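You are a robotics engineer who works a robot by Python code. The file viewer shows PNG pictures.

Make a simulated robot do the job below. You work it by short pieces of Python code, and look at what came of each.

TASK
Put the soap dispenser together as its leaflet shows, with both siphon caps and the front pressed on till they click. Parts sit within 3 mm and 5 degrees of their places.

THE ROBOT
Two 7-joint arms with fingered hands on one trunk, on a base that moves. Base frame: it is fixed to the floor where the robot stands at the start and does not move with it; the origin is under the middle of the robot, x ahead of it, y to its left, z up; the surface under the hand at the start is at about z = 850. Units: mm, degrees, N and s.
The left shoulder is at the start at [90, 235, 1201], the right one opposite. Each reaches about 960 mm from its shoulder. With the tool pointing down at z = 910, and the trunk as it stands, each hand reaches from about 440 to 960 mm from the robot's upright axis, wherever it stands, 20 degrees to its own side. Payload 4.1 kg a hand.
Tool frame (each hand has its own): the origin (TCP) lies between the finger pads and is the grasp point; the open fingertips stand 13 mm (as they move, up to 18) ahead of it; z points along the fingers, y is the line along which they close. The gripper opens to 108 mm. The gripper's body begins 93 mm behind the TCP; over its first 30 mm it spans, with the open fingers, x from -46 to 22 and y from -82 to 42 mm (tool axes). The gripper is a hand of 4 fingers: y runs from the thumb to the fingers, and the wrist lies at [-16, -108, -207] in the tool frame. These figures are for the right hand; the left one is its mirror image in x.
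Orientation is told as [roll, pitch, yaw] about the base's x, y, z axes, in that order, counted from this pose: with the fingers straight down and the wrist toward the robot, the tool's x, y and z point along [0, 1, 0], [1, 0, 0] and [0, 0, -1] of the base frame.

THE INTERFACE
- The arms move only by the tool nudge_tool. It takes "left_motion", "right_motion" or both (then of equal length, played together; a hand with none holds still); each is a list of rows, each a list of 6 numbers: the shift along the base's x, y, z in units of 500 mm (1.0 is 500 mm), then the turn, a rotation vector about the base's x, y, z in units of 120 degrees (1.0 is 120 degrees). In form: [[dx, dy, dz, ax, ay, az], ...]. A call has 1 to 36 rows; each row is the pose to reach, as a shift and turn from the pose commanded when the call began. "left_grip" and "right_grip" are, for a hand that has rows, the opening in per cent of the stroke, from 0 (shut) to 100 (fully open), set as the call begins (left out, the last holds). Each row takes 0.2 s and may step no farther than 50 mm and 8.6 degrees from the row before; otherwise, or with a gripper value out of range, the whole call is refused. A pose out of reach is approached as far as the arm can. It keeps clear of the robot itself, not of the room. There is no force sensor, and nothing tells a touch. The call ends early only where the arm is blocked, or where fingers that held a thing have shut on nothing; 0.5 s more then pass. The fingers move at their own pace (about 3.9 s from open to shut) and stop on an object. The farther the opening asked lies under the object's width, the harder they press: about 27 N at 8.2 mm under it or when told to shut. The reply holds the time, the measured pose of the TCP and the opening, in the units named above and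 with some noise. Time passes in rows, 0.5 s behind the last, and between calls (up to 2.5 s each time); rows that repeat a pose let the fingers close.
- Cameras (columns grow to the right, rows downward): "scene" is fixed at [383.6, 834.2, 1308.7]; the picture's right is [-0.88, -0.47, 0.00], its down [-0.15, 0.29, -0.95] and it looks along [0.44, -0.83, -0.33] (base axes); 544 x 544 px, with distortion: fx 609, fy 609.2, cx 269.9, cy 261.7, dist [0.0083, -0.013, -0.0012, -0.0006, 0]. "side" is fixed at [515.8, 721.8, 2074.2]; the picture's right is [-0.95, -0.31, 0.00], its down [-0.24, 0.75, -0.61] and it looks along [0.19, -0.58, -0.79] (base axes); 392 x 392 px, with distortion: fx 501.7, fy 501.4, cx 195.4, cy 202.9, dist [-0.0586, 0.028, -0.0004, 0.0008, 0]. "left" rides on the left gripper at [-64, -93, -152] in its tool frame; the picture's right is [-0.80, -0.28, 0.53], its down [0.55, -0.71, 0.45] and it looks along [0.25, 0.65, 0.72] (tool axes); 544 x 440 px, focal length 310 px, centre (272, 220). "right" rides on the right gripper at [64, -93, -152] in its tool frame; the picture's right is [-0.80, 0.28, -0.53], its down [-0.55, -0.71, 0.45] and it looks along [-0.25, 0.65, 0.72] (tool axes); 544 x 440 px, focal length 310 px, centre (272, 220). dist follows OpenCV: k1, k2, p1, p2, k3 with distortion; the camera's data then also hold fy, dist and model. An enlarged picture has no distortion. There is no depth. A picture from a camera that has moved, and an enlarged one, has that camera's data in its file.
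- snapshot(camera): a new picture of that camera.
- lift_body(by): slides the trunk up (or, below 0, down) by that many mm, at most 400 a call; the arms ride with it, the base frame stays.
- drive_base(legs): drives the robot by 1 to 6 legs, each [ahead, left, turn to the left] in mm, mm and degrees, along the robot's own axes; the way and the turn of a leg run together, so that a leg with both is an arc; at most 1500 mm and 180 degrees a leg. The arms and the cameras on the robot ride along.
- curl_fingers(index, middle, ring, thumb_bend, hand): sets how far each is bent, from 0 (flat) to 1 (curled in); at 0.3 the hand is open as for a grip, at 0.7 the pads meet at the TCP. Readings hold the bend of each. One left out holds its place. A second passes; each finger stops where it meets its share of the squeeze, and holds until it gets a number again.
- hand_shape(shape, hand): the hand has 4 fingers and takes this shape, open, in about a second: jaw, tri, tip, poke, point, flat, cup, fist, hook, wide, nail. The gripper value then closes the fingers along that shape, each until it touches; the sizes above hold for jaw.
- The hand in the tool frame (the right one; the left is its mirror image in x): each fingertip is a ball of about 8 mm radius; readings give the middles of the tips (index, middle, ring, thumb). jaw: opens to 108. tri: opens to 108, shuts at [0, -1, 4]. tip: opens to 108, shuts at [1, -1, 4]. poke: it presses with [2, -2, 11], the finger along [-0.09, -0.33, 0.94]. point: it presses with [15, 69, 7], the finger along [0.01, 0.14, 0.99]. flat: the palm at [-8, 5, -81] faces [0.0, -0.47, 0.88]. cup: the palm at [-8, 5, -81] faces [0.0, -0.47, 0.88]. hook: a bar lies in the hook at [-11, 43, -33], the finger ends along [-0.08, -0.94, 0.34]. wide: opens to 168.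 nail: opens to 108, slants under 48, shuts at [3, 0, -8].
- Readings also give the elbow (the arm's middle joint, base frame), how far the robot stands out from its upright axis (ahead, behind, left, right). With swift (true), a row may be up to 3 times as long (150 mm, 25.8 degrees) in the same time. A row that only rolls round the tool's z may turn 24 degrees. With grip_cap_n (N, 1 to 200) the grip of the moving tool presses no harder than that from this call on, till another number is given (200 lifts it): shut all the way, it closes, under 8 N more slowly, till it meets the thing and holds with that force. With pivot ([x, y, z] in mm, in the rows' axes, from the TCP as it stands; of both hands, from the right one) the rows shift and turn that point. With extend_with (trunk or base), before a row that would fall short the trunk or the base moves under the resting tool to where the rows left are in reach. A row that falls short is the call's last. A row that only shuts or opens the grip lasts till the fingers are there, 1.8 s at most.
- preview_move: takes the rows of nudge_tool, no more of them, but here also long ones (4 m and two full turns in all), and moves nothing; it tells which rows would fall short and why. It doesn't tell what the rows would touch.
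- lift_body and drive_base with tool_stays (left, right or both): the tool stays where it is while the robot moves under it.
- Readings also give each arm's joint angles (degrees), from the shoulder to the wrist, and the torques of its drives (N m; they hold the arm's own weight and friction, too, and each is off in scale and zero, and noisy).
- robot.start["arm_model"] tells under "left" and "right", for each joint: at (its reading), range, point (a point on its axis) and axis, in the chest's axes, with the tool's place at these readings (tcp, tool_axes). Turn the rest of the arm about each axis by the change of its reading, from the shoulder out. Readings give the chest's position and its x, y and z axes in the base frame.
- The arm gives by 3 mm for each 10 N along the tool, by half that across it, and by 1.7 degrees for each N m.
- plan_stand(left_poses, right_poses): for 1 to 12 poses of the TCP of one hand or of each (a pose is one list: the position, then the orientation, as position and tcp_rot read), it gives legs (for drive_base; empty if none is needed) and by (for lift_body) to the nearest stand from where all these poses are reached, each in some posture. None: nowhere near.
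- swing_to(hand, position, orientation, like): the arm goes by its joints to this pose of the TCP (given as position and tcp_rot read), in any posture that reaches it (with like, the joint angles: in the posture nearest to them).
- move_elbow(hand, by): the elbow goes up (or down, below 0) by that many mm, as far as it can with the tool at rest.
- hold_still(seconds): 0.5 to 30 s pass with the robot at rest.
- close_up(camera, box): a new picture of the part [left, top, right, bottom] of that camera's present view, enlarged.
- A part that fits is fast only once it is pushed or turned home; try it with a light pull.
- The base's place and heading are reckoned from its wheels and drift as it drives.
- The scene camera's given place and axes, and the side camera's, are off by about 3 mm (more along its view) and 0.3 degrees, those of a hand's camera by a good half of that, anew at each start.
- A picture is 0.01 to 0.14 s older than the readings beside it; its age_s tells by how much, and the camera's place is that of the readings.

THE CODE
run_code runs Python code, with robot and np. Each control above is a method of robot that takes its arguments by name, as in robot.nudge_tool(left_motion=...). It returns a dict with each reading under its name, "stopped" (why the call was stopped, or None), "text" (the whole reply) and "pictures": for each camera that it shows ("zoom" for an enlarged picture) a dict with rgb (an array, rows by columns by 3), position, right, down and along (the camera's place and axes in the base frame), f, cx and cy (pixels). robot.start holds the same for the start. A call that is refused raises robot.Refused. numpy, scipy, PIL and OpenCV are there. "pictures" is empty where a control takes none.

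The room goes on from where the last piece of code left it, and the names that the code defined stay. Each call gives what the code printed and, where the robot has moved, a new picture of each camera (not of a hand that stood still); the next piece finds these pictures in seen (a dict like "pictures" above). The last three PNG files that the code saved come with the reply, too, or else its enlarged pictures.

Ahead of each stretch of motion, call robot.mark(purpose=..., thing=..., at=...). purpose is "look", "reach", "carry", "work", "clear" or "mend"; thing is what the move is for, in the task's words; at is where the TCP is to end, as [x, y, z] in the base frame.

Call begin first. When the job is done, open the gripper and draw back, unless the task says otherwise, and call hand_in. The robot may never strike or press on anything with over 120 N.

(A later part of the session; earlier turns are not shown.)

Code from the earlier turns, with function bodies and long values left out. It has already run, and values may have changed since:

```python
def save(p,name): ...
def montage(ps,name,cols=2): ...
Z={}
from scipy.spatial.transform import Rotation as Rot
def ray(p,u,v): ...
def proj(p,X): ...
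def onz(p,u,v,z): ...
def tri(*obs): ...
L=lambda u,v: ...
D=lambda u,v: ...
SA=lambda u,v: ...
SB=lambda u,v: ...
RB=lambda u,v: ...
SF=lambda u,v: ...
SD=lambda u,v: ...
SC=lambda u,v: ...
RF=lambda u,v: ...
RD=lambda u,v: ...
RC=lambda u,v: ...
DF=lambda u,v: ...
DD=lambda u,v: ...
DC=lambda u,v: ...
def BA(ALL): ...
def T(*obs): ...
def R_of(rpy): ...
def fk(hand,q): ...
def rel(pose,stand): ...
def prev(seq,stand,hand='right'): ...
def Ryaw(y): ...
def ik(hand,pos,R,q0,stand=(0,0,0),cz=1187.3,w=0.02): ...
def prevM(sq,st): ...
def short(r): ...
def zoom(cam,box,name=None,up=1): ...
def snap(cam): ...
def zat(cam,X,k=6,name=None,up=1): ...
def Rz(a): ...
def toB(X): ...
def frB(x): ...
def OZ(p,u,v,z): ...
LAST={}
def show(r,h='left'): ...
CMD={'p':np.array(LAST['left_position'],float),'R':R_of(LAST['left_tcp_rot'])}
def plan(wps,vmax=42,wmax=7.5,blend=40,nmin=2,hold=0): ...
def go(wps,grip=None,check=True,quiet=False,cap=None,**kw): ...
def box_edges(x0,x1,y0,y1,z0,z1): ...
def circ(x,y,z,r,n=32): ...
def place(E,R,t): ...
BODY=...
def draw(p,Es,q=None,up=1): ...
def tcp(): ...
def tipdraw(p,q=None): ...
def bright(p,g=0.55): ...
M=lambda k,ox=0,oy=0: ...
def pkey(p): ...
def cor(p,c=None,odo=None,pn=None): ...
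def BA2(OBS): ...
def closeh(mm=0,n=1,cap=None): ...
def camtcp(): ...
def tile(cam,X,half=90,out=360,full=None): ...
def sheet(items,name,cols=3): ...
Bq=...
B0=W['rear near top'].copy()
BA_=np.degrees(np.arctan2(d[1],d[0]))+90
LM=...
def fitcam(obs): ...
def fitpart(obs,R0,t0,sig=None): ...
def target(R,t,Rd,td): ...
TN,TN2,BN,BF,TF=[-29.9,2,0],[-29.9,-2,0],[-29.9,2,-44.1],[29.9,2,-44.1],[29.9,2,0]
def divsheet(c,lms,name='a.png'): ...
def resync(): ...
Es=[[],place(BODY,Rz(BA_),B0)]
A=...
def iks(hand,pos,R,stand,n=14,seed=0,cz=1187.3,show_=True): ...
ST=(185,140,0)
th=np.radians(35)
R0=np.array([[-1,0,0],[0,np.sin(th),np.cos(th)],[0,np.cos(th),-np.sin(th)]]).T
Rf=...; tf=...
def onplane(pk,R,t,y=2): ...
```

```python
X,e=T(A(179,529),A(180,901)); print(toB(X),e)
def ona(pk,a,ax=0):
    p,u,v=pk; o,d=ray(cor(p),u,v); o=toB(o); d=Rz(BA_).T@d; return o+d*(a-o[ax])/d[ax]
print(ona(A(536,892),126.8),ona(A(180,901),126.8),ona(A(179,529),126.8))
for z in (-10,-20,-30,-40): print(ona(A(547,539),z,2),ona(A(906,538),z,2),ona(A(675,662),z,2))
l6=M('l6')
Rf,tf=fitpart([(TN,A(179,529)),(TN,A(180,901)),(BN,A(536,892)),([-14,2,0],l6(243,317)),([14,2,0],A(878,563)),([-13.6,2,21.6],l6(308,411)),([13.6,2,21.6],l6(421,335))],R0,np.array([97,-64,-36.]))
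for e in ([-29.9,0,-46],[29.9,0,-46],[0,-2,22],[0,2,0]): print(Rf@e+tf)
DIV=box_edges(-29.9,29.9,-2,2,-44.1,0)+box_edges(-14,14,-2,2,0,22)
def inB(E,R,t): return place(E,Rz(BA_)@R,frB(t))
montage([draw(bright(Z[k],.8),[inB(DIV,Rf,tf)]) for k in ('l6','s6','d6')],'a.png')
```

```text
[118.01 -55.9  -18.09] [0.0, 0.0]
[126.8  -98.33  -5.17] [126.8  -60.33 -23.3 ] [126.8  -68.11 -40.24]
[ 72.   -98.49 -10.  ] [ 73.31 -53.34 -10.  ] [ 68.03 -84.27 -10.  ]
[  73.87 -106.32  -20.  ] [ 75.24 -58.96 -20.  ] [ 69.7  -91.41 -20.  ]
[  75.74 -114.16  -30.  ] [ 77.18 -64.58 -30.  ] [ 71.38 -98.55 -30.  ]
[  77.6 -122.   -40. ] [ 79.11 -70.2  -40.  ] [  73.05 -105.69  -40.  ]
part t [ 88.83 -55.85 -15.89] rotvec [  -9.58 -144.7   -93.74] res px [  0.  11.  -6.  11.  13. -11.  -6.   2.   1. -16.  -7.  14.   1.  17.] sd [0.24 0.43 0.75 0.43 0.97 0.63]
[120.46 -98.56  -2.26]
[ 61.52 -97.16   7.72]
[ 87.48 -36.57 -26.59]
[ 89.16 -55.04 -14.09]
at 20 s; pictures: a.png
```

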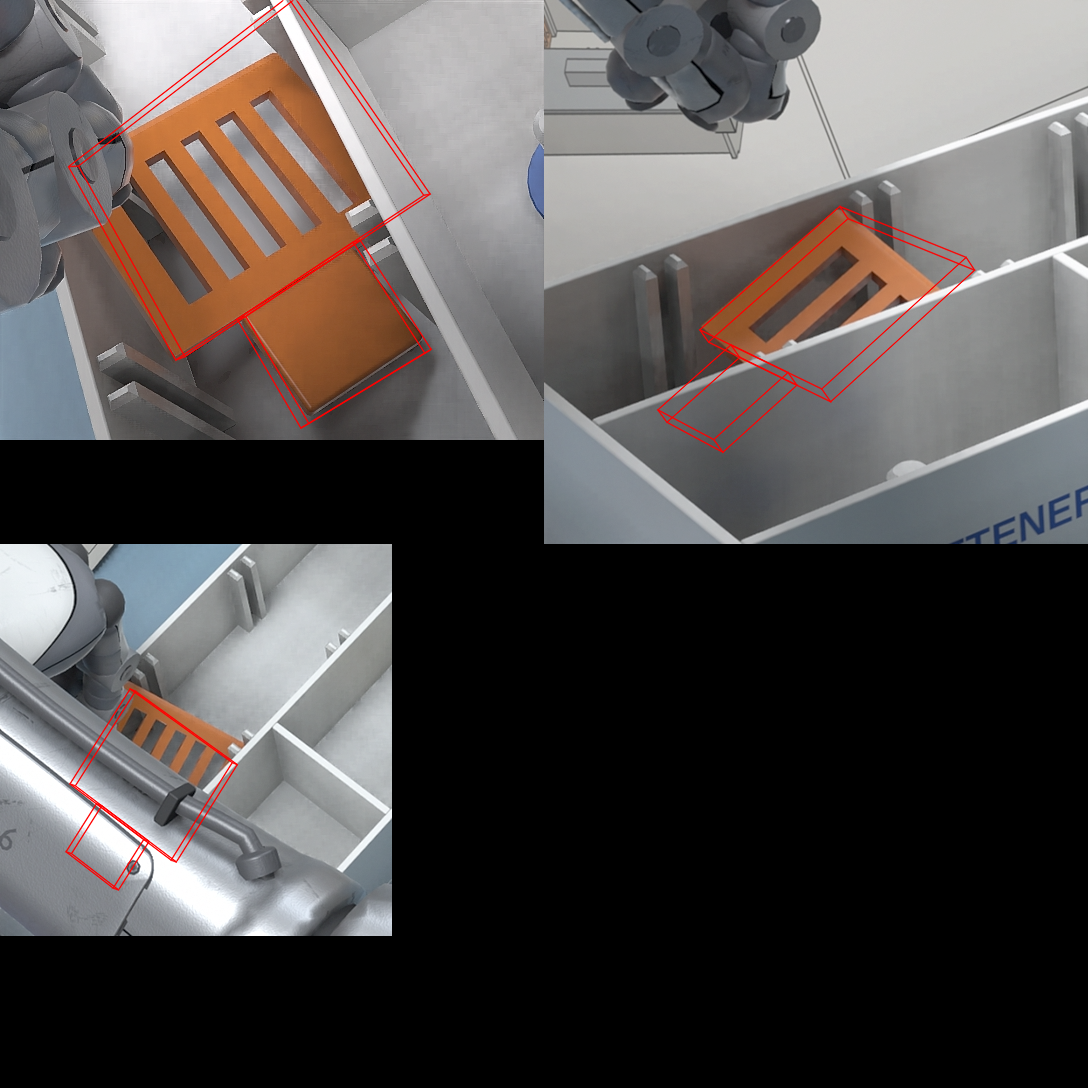

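```python
R5,t5=fitpart([(TN,Bq(217,166)),(TN,Bq(899,542)),(TN2,Bq(176,121)),(TN2,Bq(946,524)),(BN,Bq(580,179)),(BN,Bq(553,913)),(BF,Bq(909,224)),(BF,Bq(165,890)),(TF,Bq(522,517))],np.eye(3),np.array([96,-50,60.]))
for pk in [Bq(160,327),Bq(438,229),Bq(957,101),Bq(1026,40),Bq(302,494),M('l5')(257,155),M('l5')(246,166),M('l5')(229,181),M('l5')(239,152)]: print(onplane(pk,R5,t5))
for roll in (-30,30):
    Rr=Rot.from_euler('y',roll,degrees=True).as_matrix()@R0
    Rf,tf=fitpart([(TN,A(179,529)),(TN,A(180,901)),(TN2,A(175,549)),(BN,A(536,892)),([-14,2,0],l6(243,317)),([14,2,0],A(878,563)),([-13.6,2,21.6],l6(308,411)),([13.6,2,21.6],l6(421,335))],Rr,np.array([92,-60,-33.]))
for pk in [(l6(187,305),M('s6',544)(749,331)),(l6(145,163),M('s6',544)(874,272)),(l6(181,142),M('s6',544)(903,297))]:
    X,e=T(*pk); print(toB(X),e)
Z['l7']=zoom('left',[260,235,396,345]); Z['s7']=zoom('scene',[95,315,185,405]); Z['d7']=zoom('side',[100,282,136,318])
montage([bright(Z['l7'],.8),bright(Z['s7'],.8),Z['d7']],'a.png')
```

```text
part t [ 96.32 -49.05  61.7 ] rotvec [ 7.55 -3.12 15.07] res px [-0. -0. -0. -1.  0.  1. -0.  1. -1. -2. -1. -0.  0.  2.  2.  1.  1. -1.] sd [0.12 0.12 0.12 0.21 0.14 0.17]
[-21.81   2.    -6.9 ]
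[-21.64   2.   -38.17]
[ 21.64   2.   -37.55]
[ 16.15   2.   -37.62]
[21.73  2.   -6.68]
[-15.89   2.    -6.16]
[-11.86   2.    -6.5 ]
[-6.01  2.   -6.4 ]
[-13.28   2.    -0.38]
part t [ 94.05 -65.06 -33.59] rotvec [-45.35 129.74  97.18] res px [ 0. -0. -0.  0. -1. -1. -0.  0. -1. -2.  0. -1.  3. -0. -0.  3.] sd [0.21 0.22 0.35 0.58 0.75 0.67]
part t [ 94.05 -65.06 -33.59] rotvec [-45.33 129.75  97.19] res px [ 0. -0. -0.  0. -1. -1. -0.  0. -1. -2.  0. -1.  3. -0. -0.  3.] sd [0.21 0.22 0.35 0.77 0.71 0.53]
[113.22 -65.68 -20.69] [0.1, 0.1]
[109.46 -97.39 -15.19] [0.3, 0.3]
[ 101.49 -100.34  -19.69] [0.2, 0.2]
at 20 s; pictures: a.png
```

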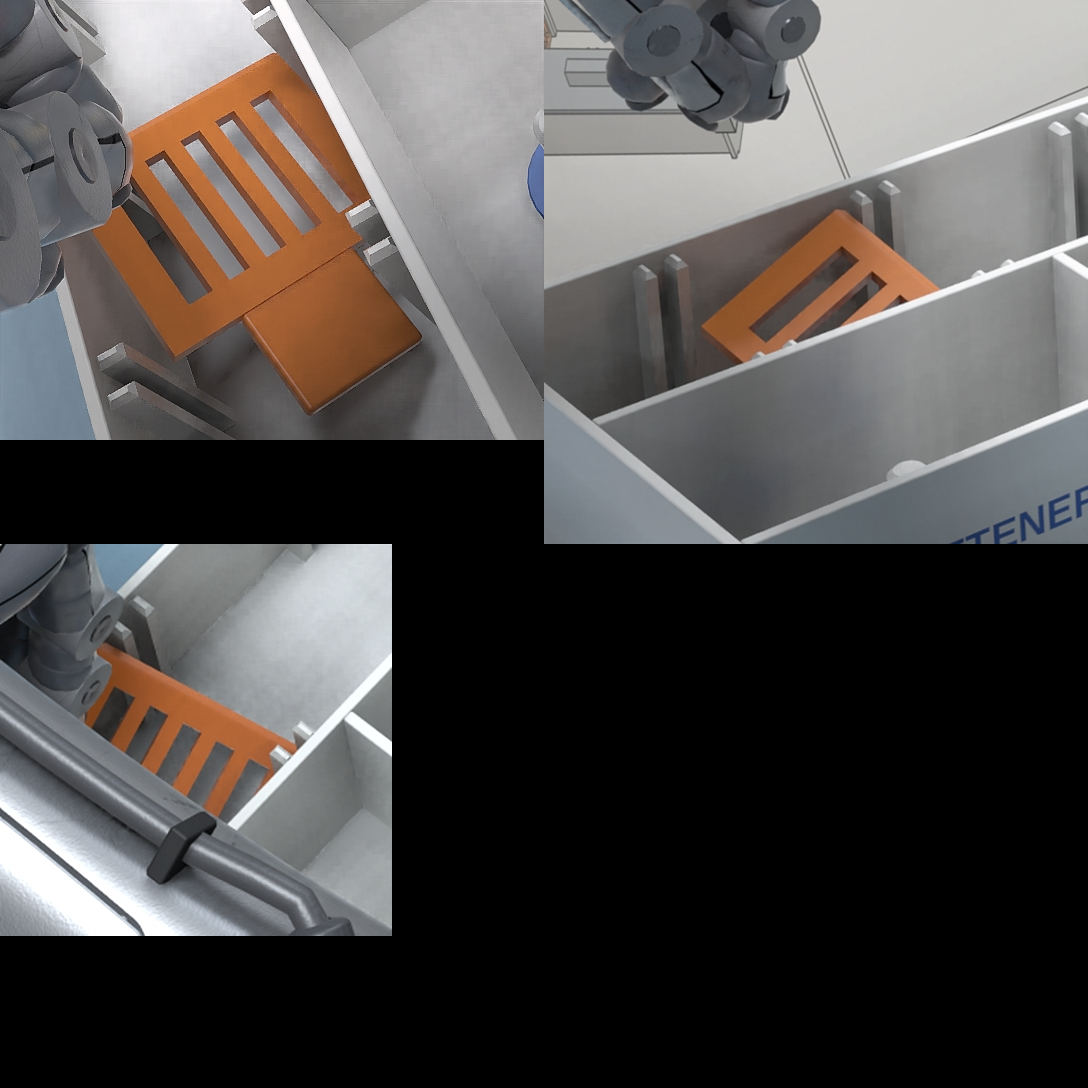

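```python
print(Rf)
for n,e in dict(far_bot=[-29.9,0,-45],near_bot=[29.9,0,-45],far_sh=[-29.9,0,0],near_sh=[29.9,0,0],tab_far=[-14,0,22],tab_near=[14,0,22]).items(): print(n,Rf@(np.array(e)+[0,2,0])+tf,Rf@(np.array(e)-[0,2,0])+tf)
montage([draw(bright(Z[k],.8),[inB(DIV,Rf,tf)]) for k in ('l7','s7','d7')],'a.png')
```

```text
[[-0.84 -0.53 -0.15]
 [-0.29  0.2   0.94]
 [-0.46  0.83 -0.32]]
far_bot [124.82 -97.96  -3.69] [126.93 -98.75  -7.  ]
near_bot [  74.84 -115.55  -31.42] [  76.95 -116.34  -34.72]
far_sh [117.98 -55.87 -18.07] [120.09 -56.66 -21.38]
near_sh [ 68.   -73.46 -45.8 ] [ 70.11 -74.25 -49.1 ]
tab_far [101.35 -39.97 -32.48] [103.46 -40.76 -35.78]
tab_near [ 77.95 -48.21 -45.46] [ 80.06 -48.99 -48.76]
at 20 s; pictures: a.png
```

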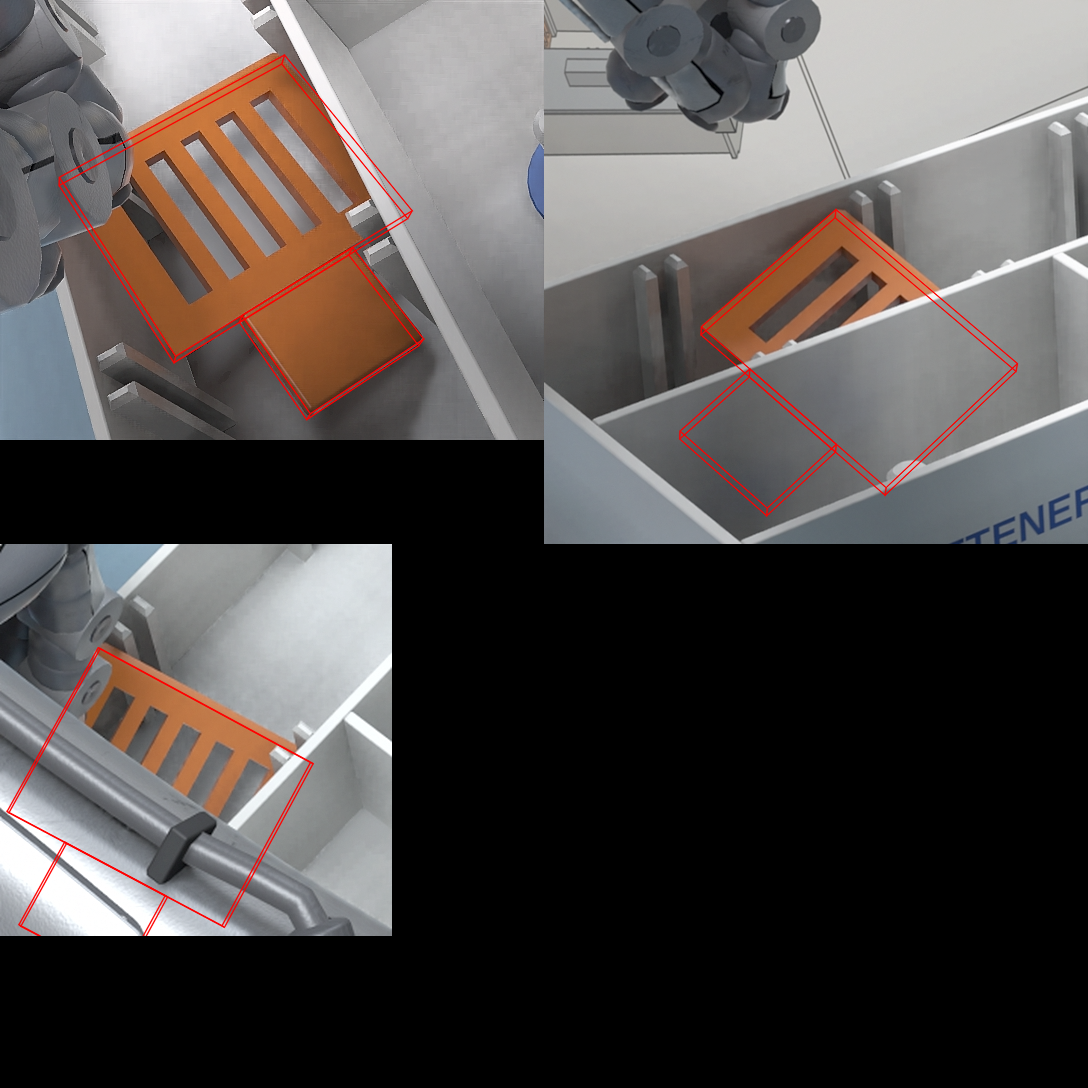

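```python
def frame(y,zhint):
    y=np.array(y,float);y/=np.linalg.norm(y); z=np.array(zhint,float); z-=y*(y@z); z/=np.linalg.norm(z); return np.array([np.cross(y,z),y,z]).T
def rpy(R): return Rot.from_matrix(R@R_of([0,0,0]).T).as_euler('xyz',degrees=True)
thB=Rf@np.array([-8,0,22+8.5])+tf; inB_=Rf@np.array([-4,-0.5,-46-8])+tf; print(thB,inB_)
Rg=Rz(BA_)@frame(inB_-thB,[0.08,0,-1]); mid=frB((thB+inB_)/2); pg=mid-Rg@np.array([1,0,3]); print(pg,rpy(Rg))
robot.mark(purpose='mend',thing='orange divider',at=pg.tolist())
rows,_=plan([(pg+[0,0,58],Rg),(pg,Rg)]); print(robot.preview_move(left_motion=rows.tolist())['text'])
r=robot.hand_shape(shape='tip',hand='left'); show(r)
r=go([(pg+[0,0,58],Rg)],grip=82,hold=1); camtcp()
def tipsB():
    tt,RR=tcp(); return np.array([toB(RR@np.array(f)+tt) for f in LAST['left_fingertips']])
print(tipsB())
montage([tipdraw(bright(zat('scene',tcp()[0],5),.7)),tipdraw(bright(zat('left',tcp()[0],2.2),.7))],'a.png')
```

```text
[ 96.1  -34.18 -39.63] [ 105.86 -114.49  -14.89]
[904.14 248.07 875.91] [   4.73  -17.   -102.72]
every row is in reach
left fingertips at the last pose, as now bent (base frame): [[898.0, 239.0, 873.0], [917.0, 255.0, 877.0], [931.0, 267.0, 944.0], [901.0, 248.0, 876.0]]
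t 20.7 stopped None
  position [909.2, 270.6, 956.0]
  tcp_rot [-0.1, -6.7, -110.1]
  opening 103.5
  bend [0.33, 0.93, 0.96, 0.31]
  fingertips [[-1.1, 54.5, 4.4], [9.2, -4.6, -49.6], [26.7, -7.5, -61.8], [7.2, -59.4, 3.1]]
  joint angles [50.7, 71.1, -35.6, 63.1, 122.3, -97.6, -86.6]
  joint torques [18.18, 16.19, 6.15, 1.78, 0.46, -0.17, -0.08]
  elbow [622.8, 415.9, 1159.8]
  chest [175.1, -27.8, 1187.3] robot [168.8, -27.0, -18.5]
6 rows; cmd [904.14 248.07 933.91]
t 22.3 stopped None
  position [905.3, 247.8, 933.4]
  tcp_rot [4.9, -16.9, -102.8]
  opening 82.4
  bend [0.39, 0.93, 0.95, 0.4]
  fingertips [[-0.2, 49.2, 3.5], [10.4, -4.4, -50.7], [26.5, -7.6, -59.6], [4.9, -48.0, 3.1]]
  joint angles [40.5, 72.6, -29.4, 68.0, 130.7, -85.6, -86.6]
  joint torques [17.24, 17.4, 6.51, 1.7, 0.66, -0.14, -0.1]
  elbow [595.3, 439.5, 1133.2]
  chest [175.0, -27.7, 1187.3] robot [168.8, -27.0, -18.5]
read-cmd [ 1.16 -0.27 -0.51] cam-cmd [ 0.57 -1.95 -1.52]
[[ 106.66 -121.24   43.96]
 [ 104.53  -53.77   80.91]
 [ 118.98  -45.95   89.78]
 [ 100.55  -28.06   16.5 ]]
at 22 s; pictures: scene, left, side, a.png
```

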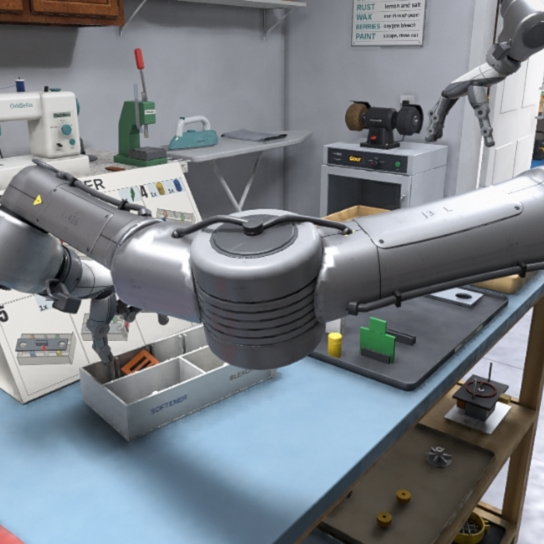

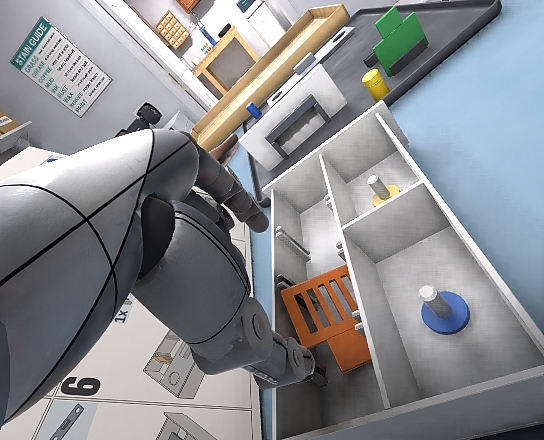

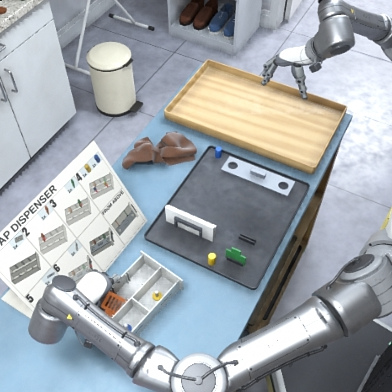

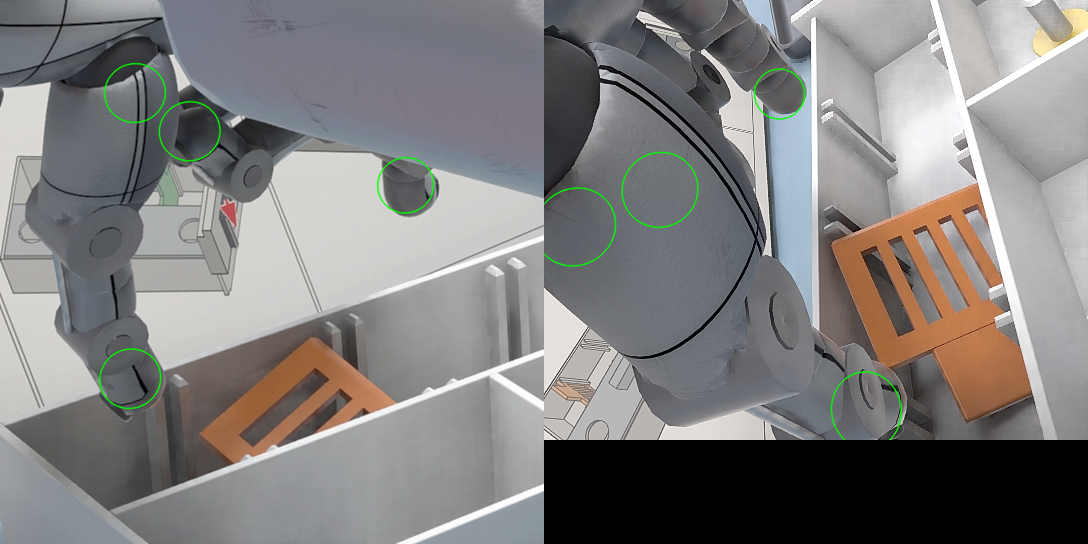

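```python
ps=zat('scene',tcp()[0],5); pl=zat('left',tcp()[0],2.2); tt,RR=tcp()
for n,a,b in [('mcp',(105,246),(783-544,310)),('ip',(119,350),(865-544,390)),('index',(407,190),(780-544,91))]:
    X,e=T((ps,*a),(pl,*b)); print(n,toB(X),RR.T@(X-tt),e)
for u,v in [(40,200),(45,235),(62,245),(48,130),(60,310),(124,421),(135,410)]:
    print((u,v),ona((ps,u,v),92),ona((ps,u,v),104),ona((ps,u,v),115))
montage([tipdraw(bright(zat('scene',frB(tipsB()[3]+[0,0,15]),9),.7)),tipdraw(bright(zat('left',frB(tipsB()[3]),4),.7))],'a.png')
```

```text
mcp [ 74.58 -13.96  71.51] [-14.2  -48.37 -56.35] [2.1, 2.1]
ip [ 88.36 -21.04  32.91] [ -4.78 -51.29 -15.95] [1.1, 1.1]
index [ 105.82 -121.41   43.51] [-1.08 49.14  3.88] [0.9, 0.9]
(40, 200) [92.   -3.98 79.74] [104.    -9.33  74.03] [115.   -14.23  68.79]
(45, 235) [92.   -4.36 69.7 ] [104.    -9.72  63.81] [115.   -14.62  58.41]
(62, 245) [92.   -8.7  65.48] [104.   -14.13  59.51] [115.   -19.11  54.04]
(48, 130) [92.   -8.05 98.2 ] [104.   -13.46  92.8 ] [115.   -18.43  87.86]
(60, 310) [92.   -6.36 47.48] [104.   -11.75  41.2 ] [115.   -16.69  35.44]
(124, 421) [ 92.   -21.18   9.42] [104.   -26.83   2.48] [115.   -32.    -3.89]
(135, 410) [ 92.   -24.62  11.5 ] [104.   -30.33   4.59] [115.   -35.56  -1.74]
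at 22 s; pictures: a.png
```

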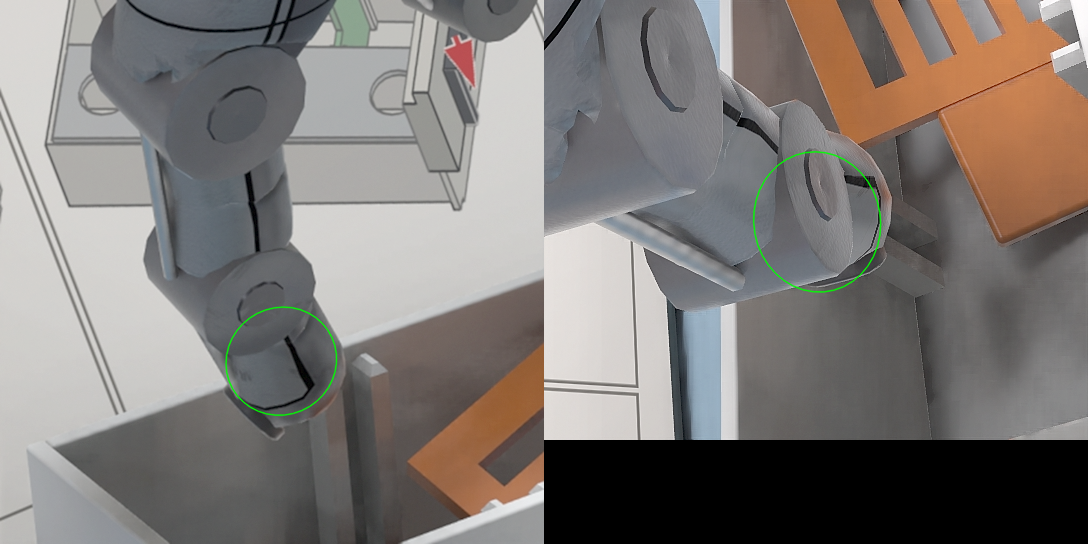

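```python
def pinch_pose(thB,inB,zhint,th_t=(4.2,-42,3),in_t=(-0.2,42,3.7)):
    th_t=np.array(th_t,float);in_t=np.array(in_t,float)
    R=Rz(BA_)@frame(np.array(inB)-thB,zhint)@frame(in_t-th_t,[0,0,1]).T
    return frB((np.array(thB)+inB)/2)-R@(th_t+in_t)/2,R
thB=Rf@np.array([-8.5,0.7,22+9])+tf; inB_=Rf@np.array([-4,-0.3,-46-7.5])+tf; print(thB,inB_)
pg,Rg=pinch_pose(thB,inB_,[0.08,0,-1]); pg=pg-np.array([0.8,-1,-0.7]); print(pg,rpy(Rg))
r=go([(pg+[0,0,35],Rg),(pg+[0,0,2],Rg)],vmax=14,blend=5); camtcp(); print(tipsB())
def look2(Xl=None,kl=2.2,Xs=None,ks=5,name='a.png',g=.7,tips=True):
    Xl=tcp()[0] if Xl is None else Xl; Xs=Xl if Xs is None else Xs
    ps=zat('scene',Xs,ks); pl=zat('left',Xl,kl); f=tipdraw if tips else (lambda p:p)
    montage([f(bright(ps,g)),f(bright(pl,g))],name); return ps,pl
ps,pl=look2()
```

```text
[ 96.08 -33.43 -38.98] [ 105.67 -113.98  -14.89]
[902.45 249.91 877.23] [  3.81 -17.24 -99.76]
7 rows; cmd [902.45 249.91 879.23]
t 24.1 stopped None
  position [902.1, 249.4, 880.7]
  tcp_rot [3.9, -17.1, -100.0]
  opening 81.9
  bend [0.39, 0.93, 0.95, 0.4]
  fingertips [[-0.2, 49.2, 3.5], [10.4, -4.4, -50.7], [26.5, -7.6, -59.6], [4.9, -48.0, 3.1]]
  joint angles [36.9, 69.7, -29.4, 66.2, 128.7, -82.5, -88.5]
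  joint torques [14.69, 18.01, 4.98, 1.79, 0.3, -0.09, -0.01]
  elbow [591.3, 432.6, 1106.1]
  chest [174.4, -27.8, 1186.2] robot [168.7, -27.0, -18.5]
read-cmd [-0.35 -0.51  1.47] cam-cmd [-0.48 -1.39  1.36]
[[ 105.36 -120.44   -8.58]
 [ 100.87  -52.9    28.04]
 [ 115.11  -44.4    36.63]
 [  94.75  -27.79  -36.44]]
at 24 s; pictures: scene, left, side, a.png
```

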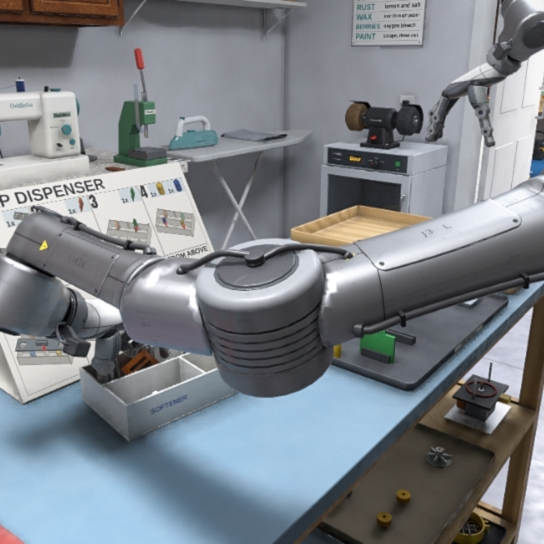

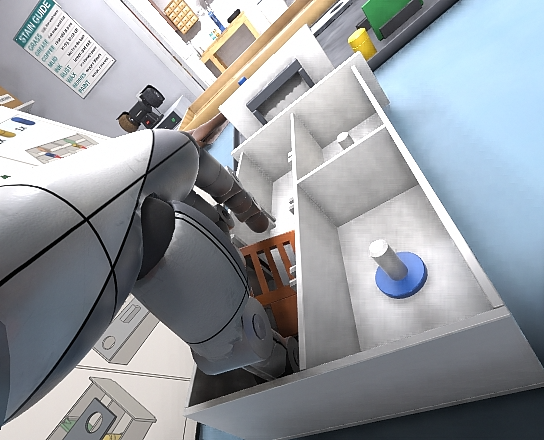

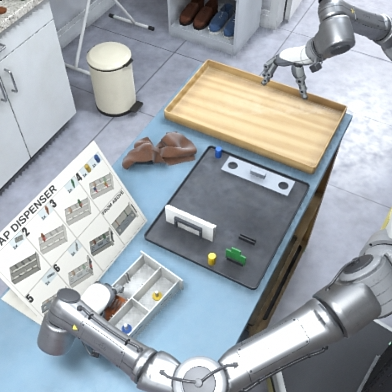

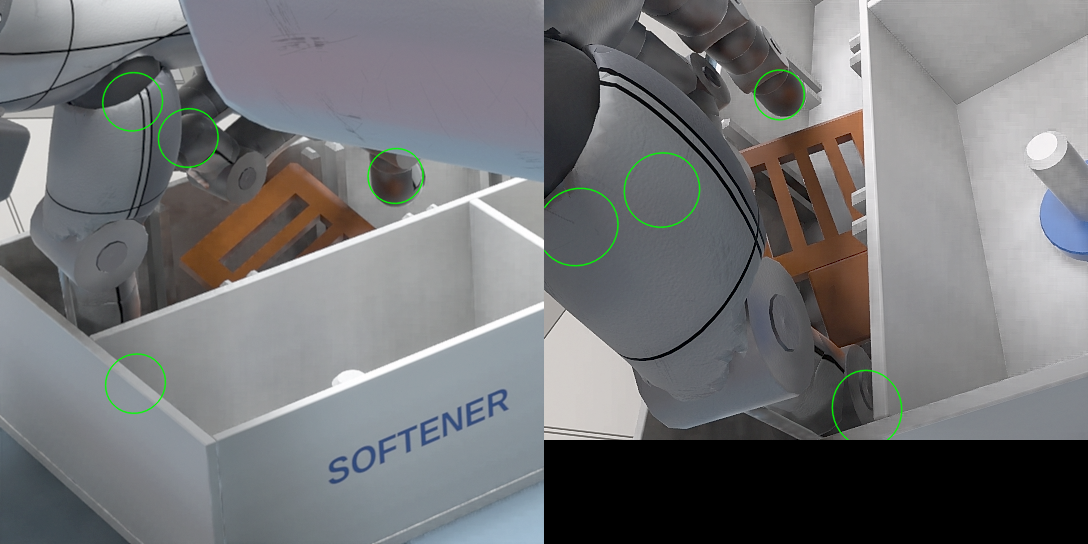

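```python
X,e=T((ps,396,178),(pl,780-544,91)); print(toB(X),e)
r=go([(CMD['p']+[0.7,0,-4.4],Rg)],grip=73,nmin=3); camtcp(); tb=tipsB(); print(tb, (tb-tf)@Rf)
ps,pl=look2(kl=3,ks=7)
```

```text
[ 103.6  -119.66   -7.79] [0.6, 0.6]
3 rows; cmd [903.15 249.91 874.83]
t 25.2 stopped None
  position [903.3, 248.2, 878.9]
  tcp_rot [3.9, -16.5, -100.0]
  opening 73.5
  bend [0.41, 0.93, 0.95, 0.43]
  fingertips [[-0.2, 45.7, 3.8], [10.4, -4.4, -50.7], [27.0, -7.2, -60.9], [4.0, -42.1, 2.6]]
  joint angles [37.1, 69.4, -29.6, 66.1, 128.0, -82.3, -88.4]
  joint torques [12.23, 15.26, 3.07, 1.15, -0.28, 0.35, -0.35]
  elbow [592.1, 434.0, 1107.8]
  chest [174.0, -28.7, 1187.8] robot [168.7, -27.0, -18.5]
read-cmd [ 0.15 -1.71  4.07] cam-cmd [-1.27 -2.61  3.89]
[[ 106.39 -118.05  -12.16]
 [ 102.49  -54.12   26.44]
 [ 117.15  -45.65   36.48]
 [  96.26  -33.96  -35.68]] [[ -4.66   0.77 -58.29]
 [-38.1   47.3  -10.23]
 [-57.5   49.54  -7.74]
 [-10.03   3.22  29.42]]
at 25 s; pictures: scene, left, side, a.png
```

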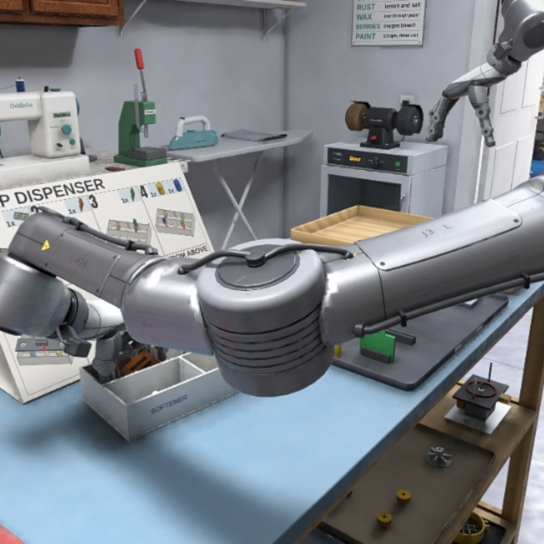

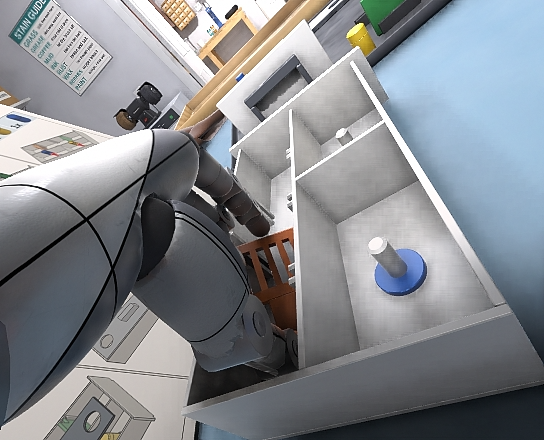

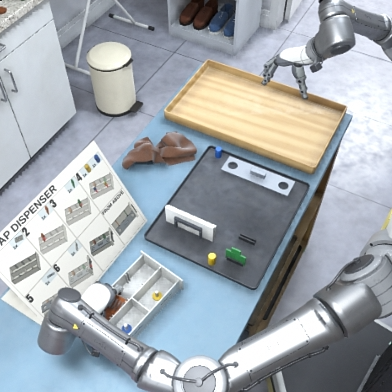

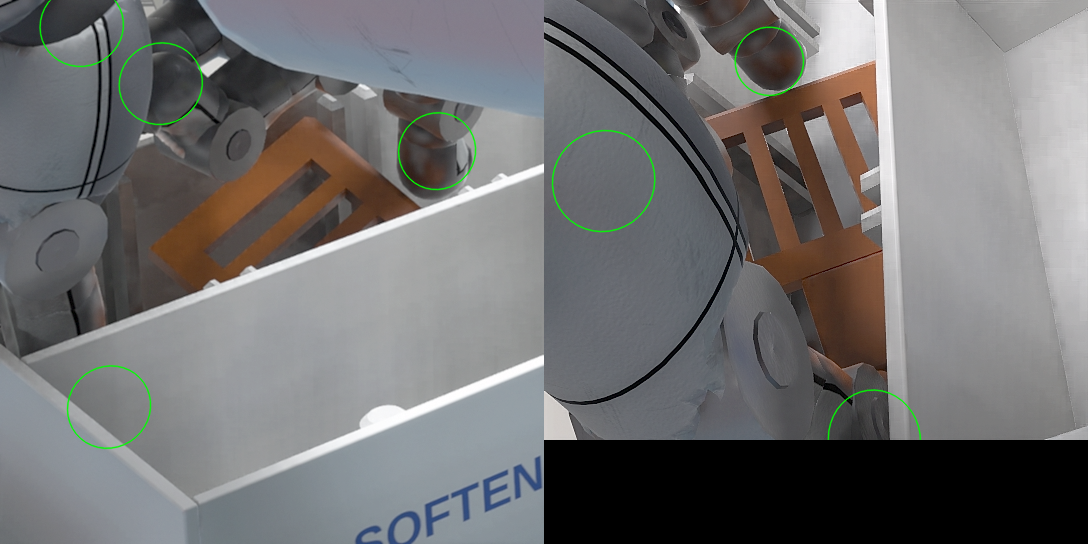

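```python
r=go([(CMD['p']+[0.3,1.0,1.5],Rg)],grip=0,cap=4,nmin=2,hold=5); camtcp(); tb=tipsB(); print(tb, (tb-tf)@Rf)
ps=zat('scene',tcp()[0],7); pl=zat('left',tcp()[0],3)
montage([draw(dict(p,**tipdraw(bright(p,.7))),[inB(DIV,Rf,tf)]) for p in (ps,pl)],'a.png')
```

```text
7 rows; cmd [903.45 250.91 876.33]
t 26.7 stopped None
  position [904.2, 250.6, 879.0]
  tcp_rot [3.8, -16.7, -99.8]
  opening 66.8
  bend [0.46, 0.98, 0.99, 0.44]
  fingertips [[-0.2, 40.9, 4.0], [10.0, -3.6, -59.3], [27.5, -7.5, -67.2], [3.7, -40.2, 3.1]]
  joint angles [38.0, 70.2, -31.7, 65.5, 130.0, -81.7, -89.2]
  joint torques [14.18, 16.07, 4.6, 1.51, 0.3, -0.12, -0.06]
  elbow [594.4, 433.7, 1110.6]
  chest [176.6, -28.6, 1186.6] robot [168.8, -27.0, -18.5]
read-cmd [ 0.75 -0.31  2.67] cam-cmd [-1.01 -0.42  2.22]
[[ 105.81 -110.96  -13.47]
 [ 101.28  -49.87   34.88]
 [ 116.88  -40.73   42.42]
 [  96.24  -33.44  -35.67]] [[ -5.66   1.39 -51.14]
 [-42.26  55.76  -8.77]
 [-61.48  55.55  -5.  ]
 [-10.17   3.34  29.91]]
at 27 s; pictures: scene, left, side, a.png
```

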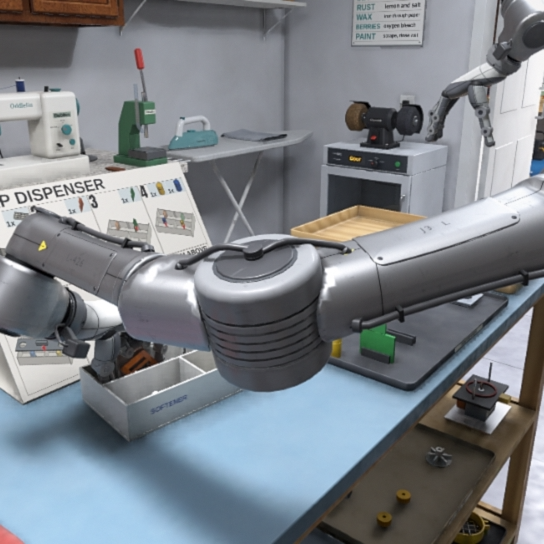

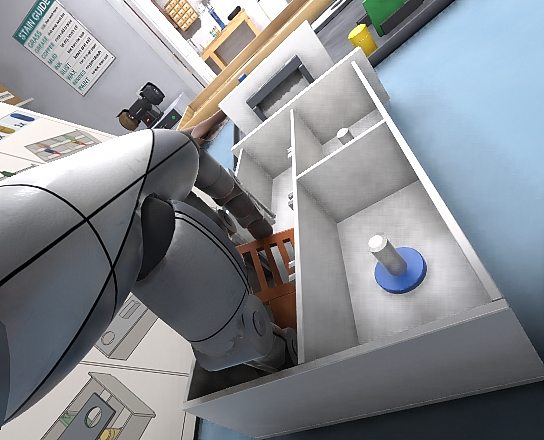

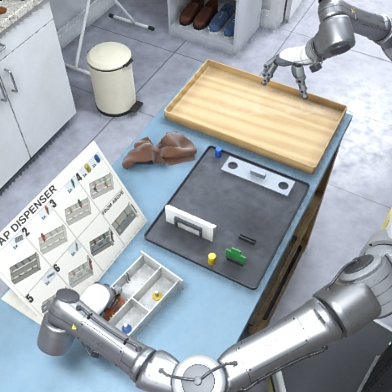

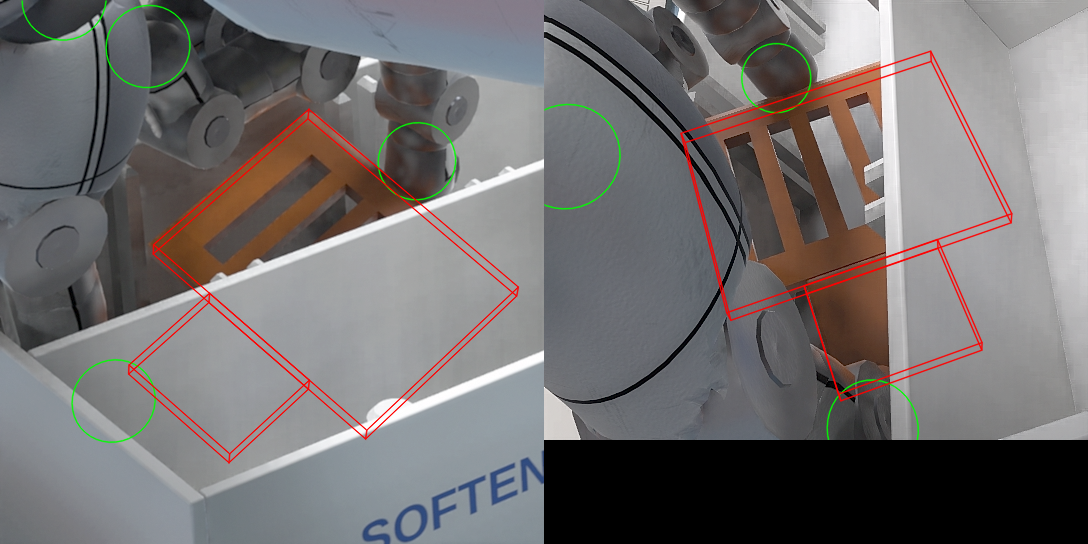

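```python
r=go([(CMD['p']+[0,0,68],Rg)],vmax=9); camtcp(); tb=tipsB(); print(tb)
ps,pl=look2(kl=2.2,ks=6,tips=False)
```

```text
10 rows; cmd [903.45 250.91 944.33]
t 29.1 stopped None
  position [904.2, 250.0, 944.8]
  tcp_rot [3.8, -17.3, -99.8]
  opening 67.3
  bend [0.46, 0.98, 1.0, 0.43]
  fingertips [[-0.2, 40.9, 4.0], [9.7, -2.8, -60.4], [27.1, -6.2, -66.5], [3.5, -41.0, 3.1]]
  joint angles [40.0, 74.2, -29.0, 69.6, 131.7, -84.0, -83.4]
  joint torques [16.5, 18.01, 7.06, 1.44, 0.84, -0.14, -0.08]
  elbow [590.0, 442.0, 1139.1]
  chest [175.6, -28.0, 1185.9] robot [168.8, -27.0, -18.5]
read-cmd [ 0.75 -0.91  0.47] cam-cmd [-0.41 -0.9  -0.1 ]
[[ 106.   -111.44   52.75]
 [ 101.09  -50.35  101.73]
 [ 116.87  -42.13  107.63]
 [  96.15  -33.44   29.48]]
at 29 s; pictures: scene, left, side, a.png
```

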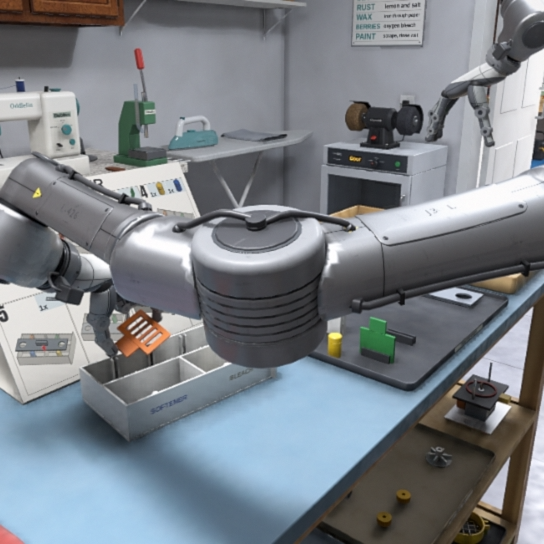

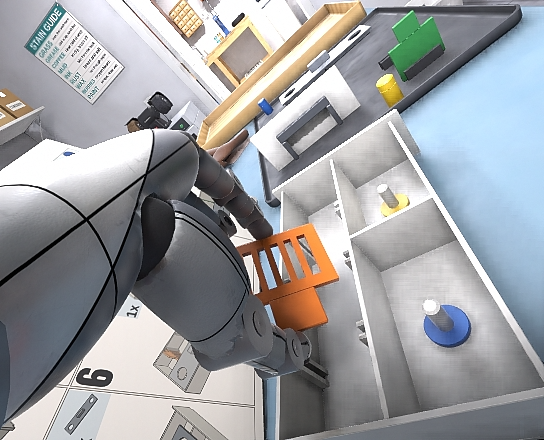

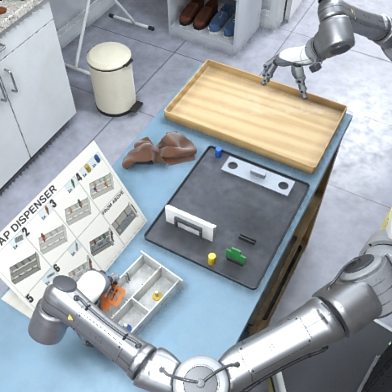

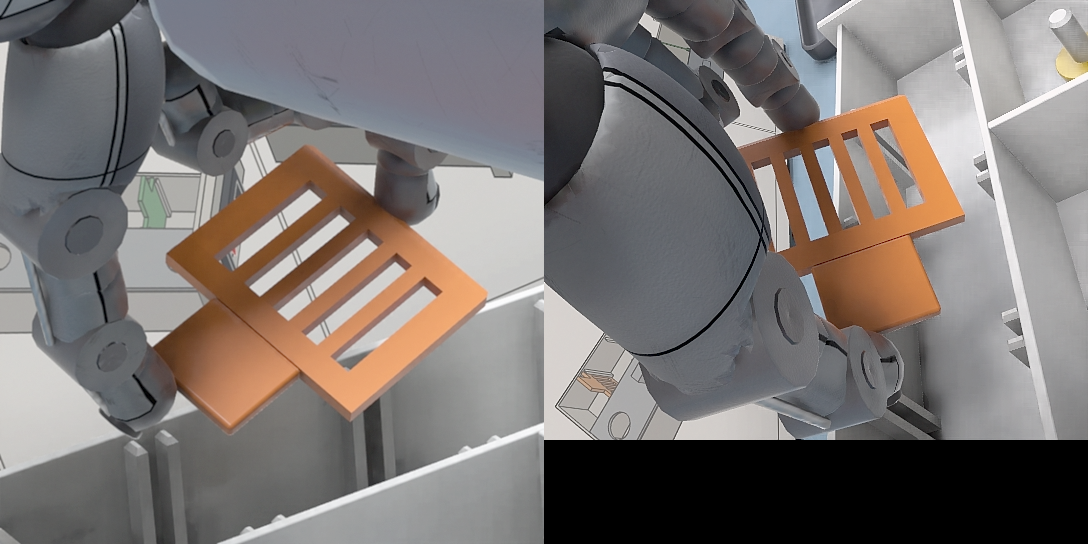

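```python
S_=lambda u,v:(ps,u,v); L_=lambda u,v:(pl,u-544,v)
A=sheet([('left',frB(LM[n])) for n in ['T junction','cross near','mid rear','near rib1 a','post blue']]+[('scene',frB(LM['rear near top']),50),('scene',frB(LM['rear far top']),50),('scene',frB(LM['rear near bot']),50),('side',frB(LM['flange near ridge']),50)],'a.png')
Rh,th_=fitpart([(TN,S_(165,253)),(TF,S_(351,413)),(TF,L_(965,216)),(BF,S_(486,293)),(BF,L_(906,99)),(BN,S_(306,145)),([14,2,0],L_(910,234)),([-14,2,0],L_(811,266)),([14,2,0],S_(301,372))],Rf,tf+[0,0,66])
Rflat=np.array([[-1,0,0],[0,0,1],[0,1,0.]]).T
def leanR(deg,yaw=0): return Rz(BA_+yaw)@frame([1,0,0],[0,-np.sin(np.radians(deg)),-np.cos(np.radians(deg))])
def prevw(wps):
    rows=[np.r_[(np.array(p)-CMD['p'])/500,np.degrees(Rot.from_matrix((Ryaw(R) if np.isscalar(R) else R)@CMD['R'].T).as_rotvec())/120].tolist() for p,R in wps]
    print(robot.preview_move(left_motion=rows)['text'].split('\n')[0])
tg=target(Rh,th_,Rflat,np.array([84,2,2.5])); print(tg[0],rpy(tg[1]))
STD=(168.8,-27,-18.5)
for ln in (45,55):
    w=[tg,(tg[0]+[0,0,50],tg[1]),(frB([84,45,35]),leanR(ln)),(frB([84,17,4]),leanR(ln)),(frB([84,17,75]),leanR(ln)),(frB([97,-50,70]),leanR(ln-90)),(frB([97,-50,12]),leanR(ln-90))]
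    prevw(w); q=np.array(LAST['left_joint angles'])
    for p_,R_ in w:
        q,e,m,el=ik('left',p_,R_,q,STD); print(q.round(0),round(e,1),round(m),el.round(0))
```

```text
part t [ 92.46 -63.45  32.95] rotvec [-44.57 129.23  98.97] res px [ 2. -1.  2. -3.  2.  2.  2.  2.  1. -0. -1. -2.  1.  3.  0.  6.  2. -4.] sd [0.79 0.6  0.69 1.08 1.16 1.06]
[918.04 311.25 907.83] [ -24.62    0.35 -109.43]
left hand would fall short: row 1, 2, 3 (row 1: joint 6 at its end (1 is at the shoulder); short by 20.0 mm and 10.0 degrees; another posture of the arm reaches the last pose; with extend_with the robot looks for a place from which the rows are in reach)
[  69.   53.  -59.   21.  113. -115.  -96.] 24.0 0 [ 696.  279. 1162.]
[  76.   56.  -79.   23.  130. -115.  -95.] 21.7 0 [ 697.  284. 1200.]
[ 23.  67.   3.  60. 110. -78.  -8.] 0.1 37 [ 548.  461. 1074.]
[ 18.  63.   6.  67. 106. -75.  -5.] 0.0 40 [ 534.  457. 1041.]
[ 19.  69.   7.  72. 109. -76.   1.] 0.0 39 [ 533.  473. 1075.]
[ 49.  83. -67. 121.  23. -81.  47.] 0.0 23 [ 578.  461. 1190.]
[ 51.  81. -78. 117.  18. -77.  55.] 0.0 27 [ 588.  452. 1179.]
left hand would fall short: row 1, 2, 3, 4, 5 (row 1: joint 6 at its end (1 is at the shoulder); short by 20.0 mm and 10.0 degrees; another posture of the arm reaches the last pose; with extend_with the robot looks for a place from which the rows are in reach)
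[  69.   53.  -59.   21.  113. -115.  -96.] 24.0 0 [ 696.  279. 1162.]
[  76.   56.  -79.   23.  130. -115.  -95.] 21.7 0 [ 697.  284. 1200.]
[ 28.  64.   5.  48. 113. -85. -10.] 0.0 30 [ 570.  441. 1070.]
[ 22.  61.   8.  57. 111. -81.  -8.] 0.0 34 [ 551.  441. 1037.]
[ 22.  65.  10.  63. 113. -82.   0.] 0.0 33 [ 546.  459. 1064.]
[ 42.  85. -56. 120.  31. -75.  46.] 0.0 24 [ 562.  474. 1187.]
[ 47.  84. -71. 117.  25. -69.  54.] 0.0 27 [ 571.  467. 1186.]
at 29 s; pictures: scene, side, a.png
```

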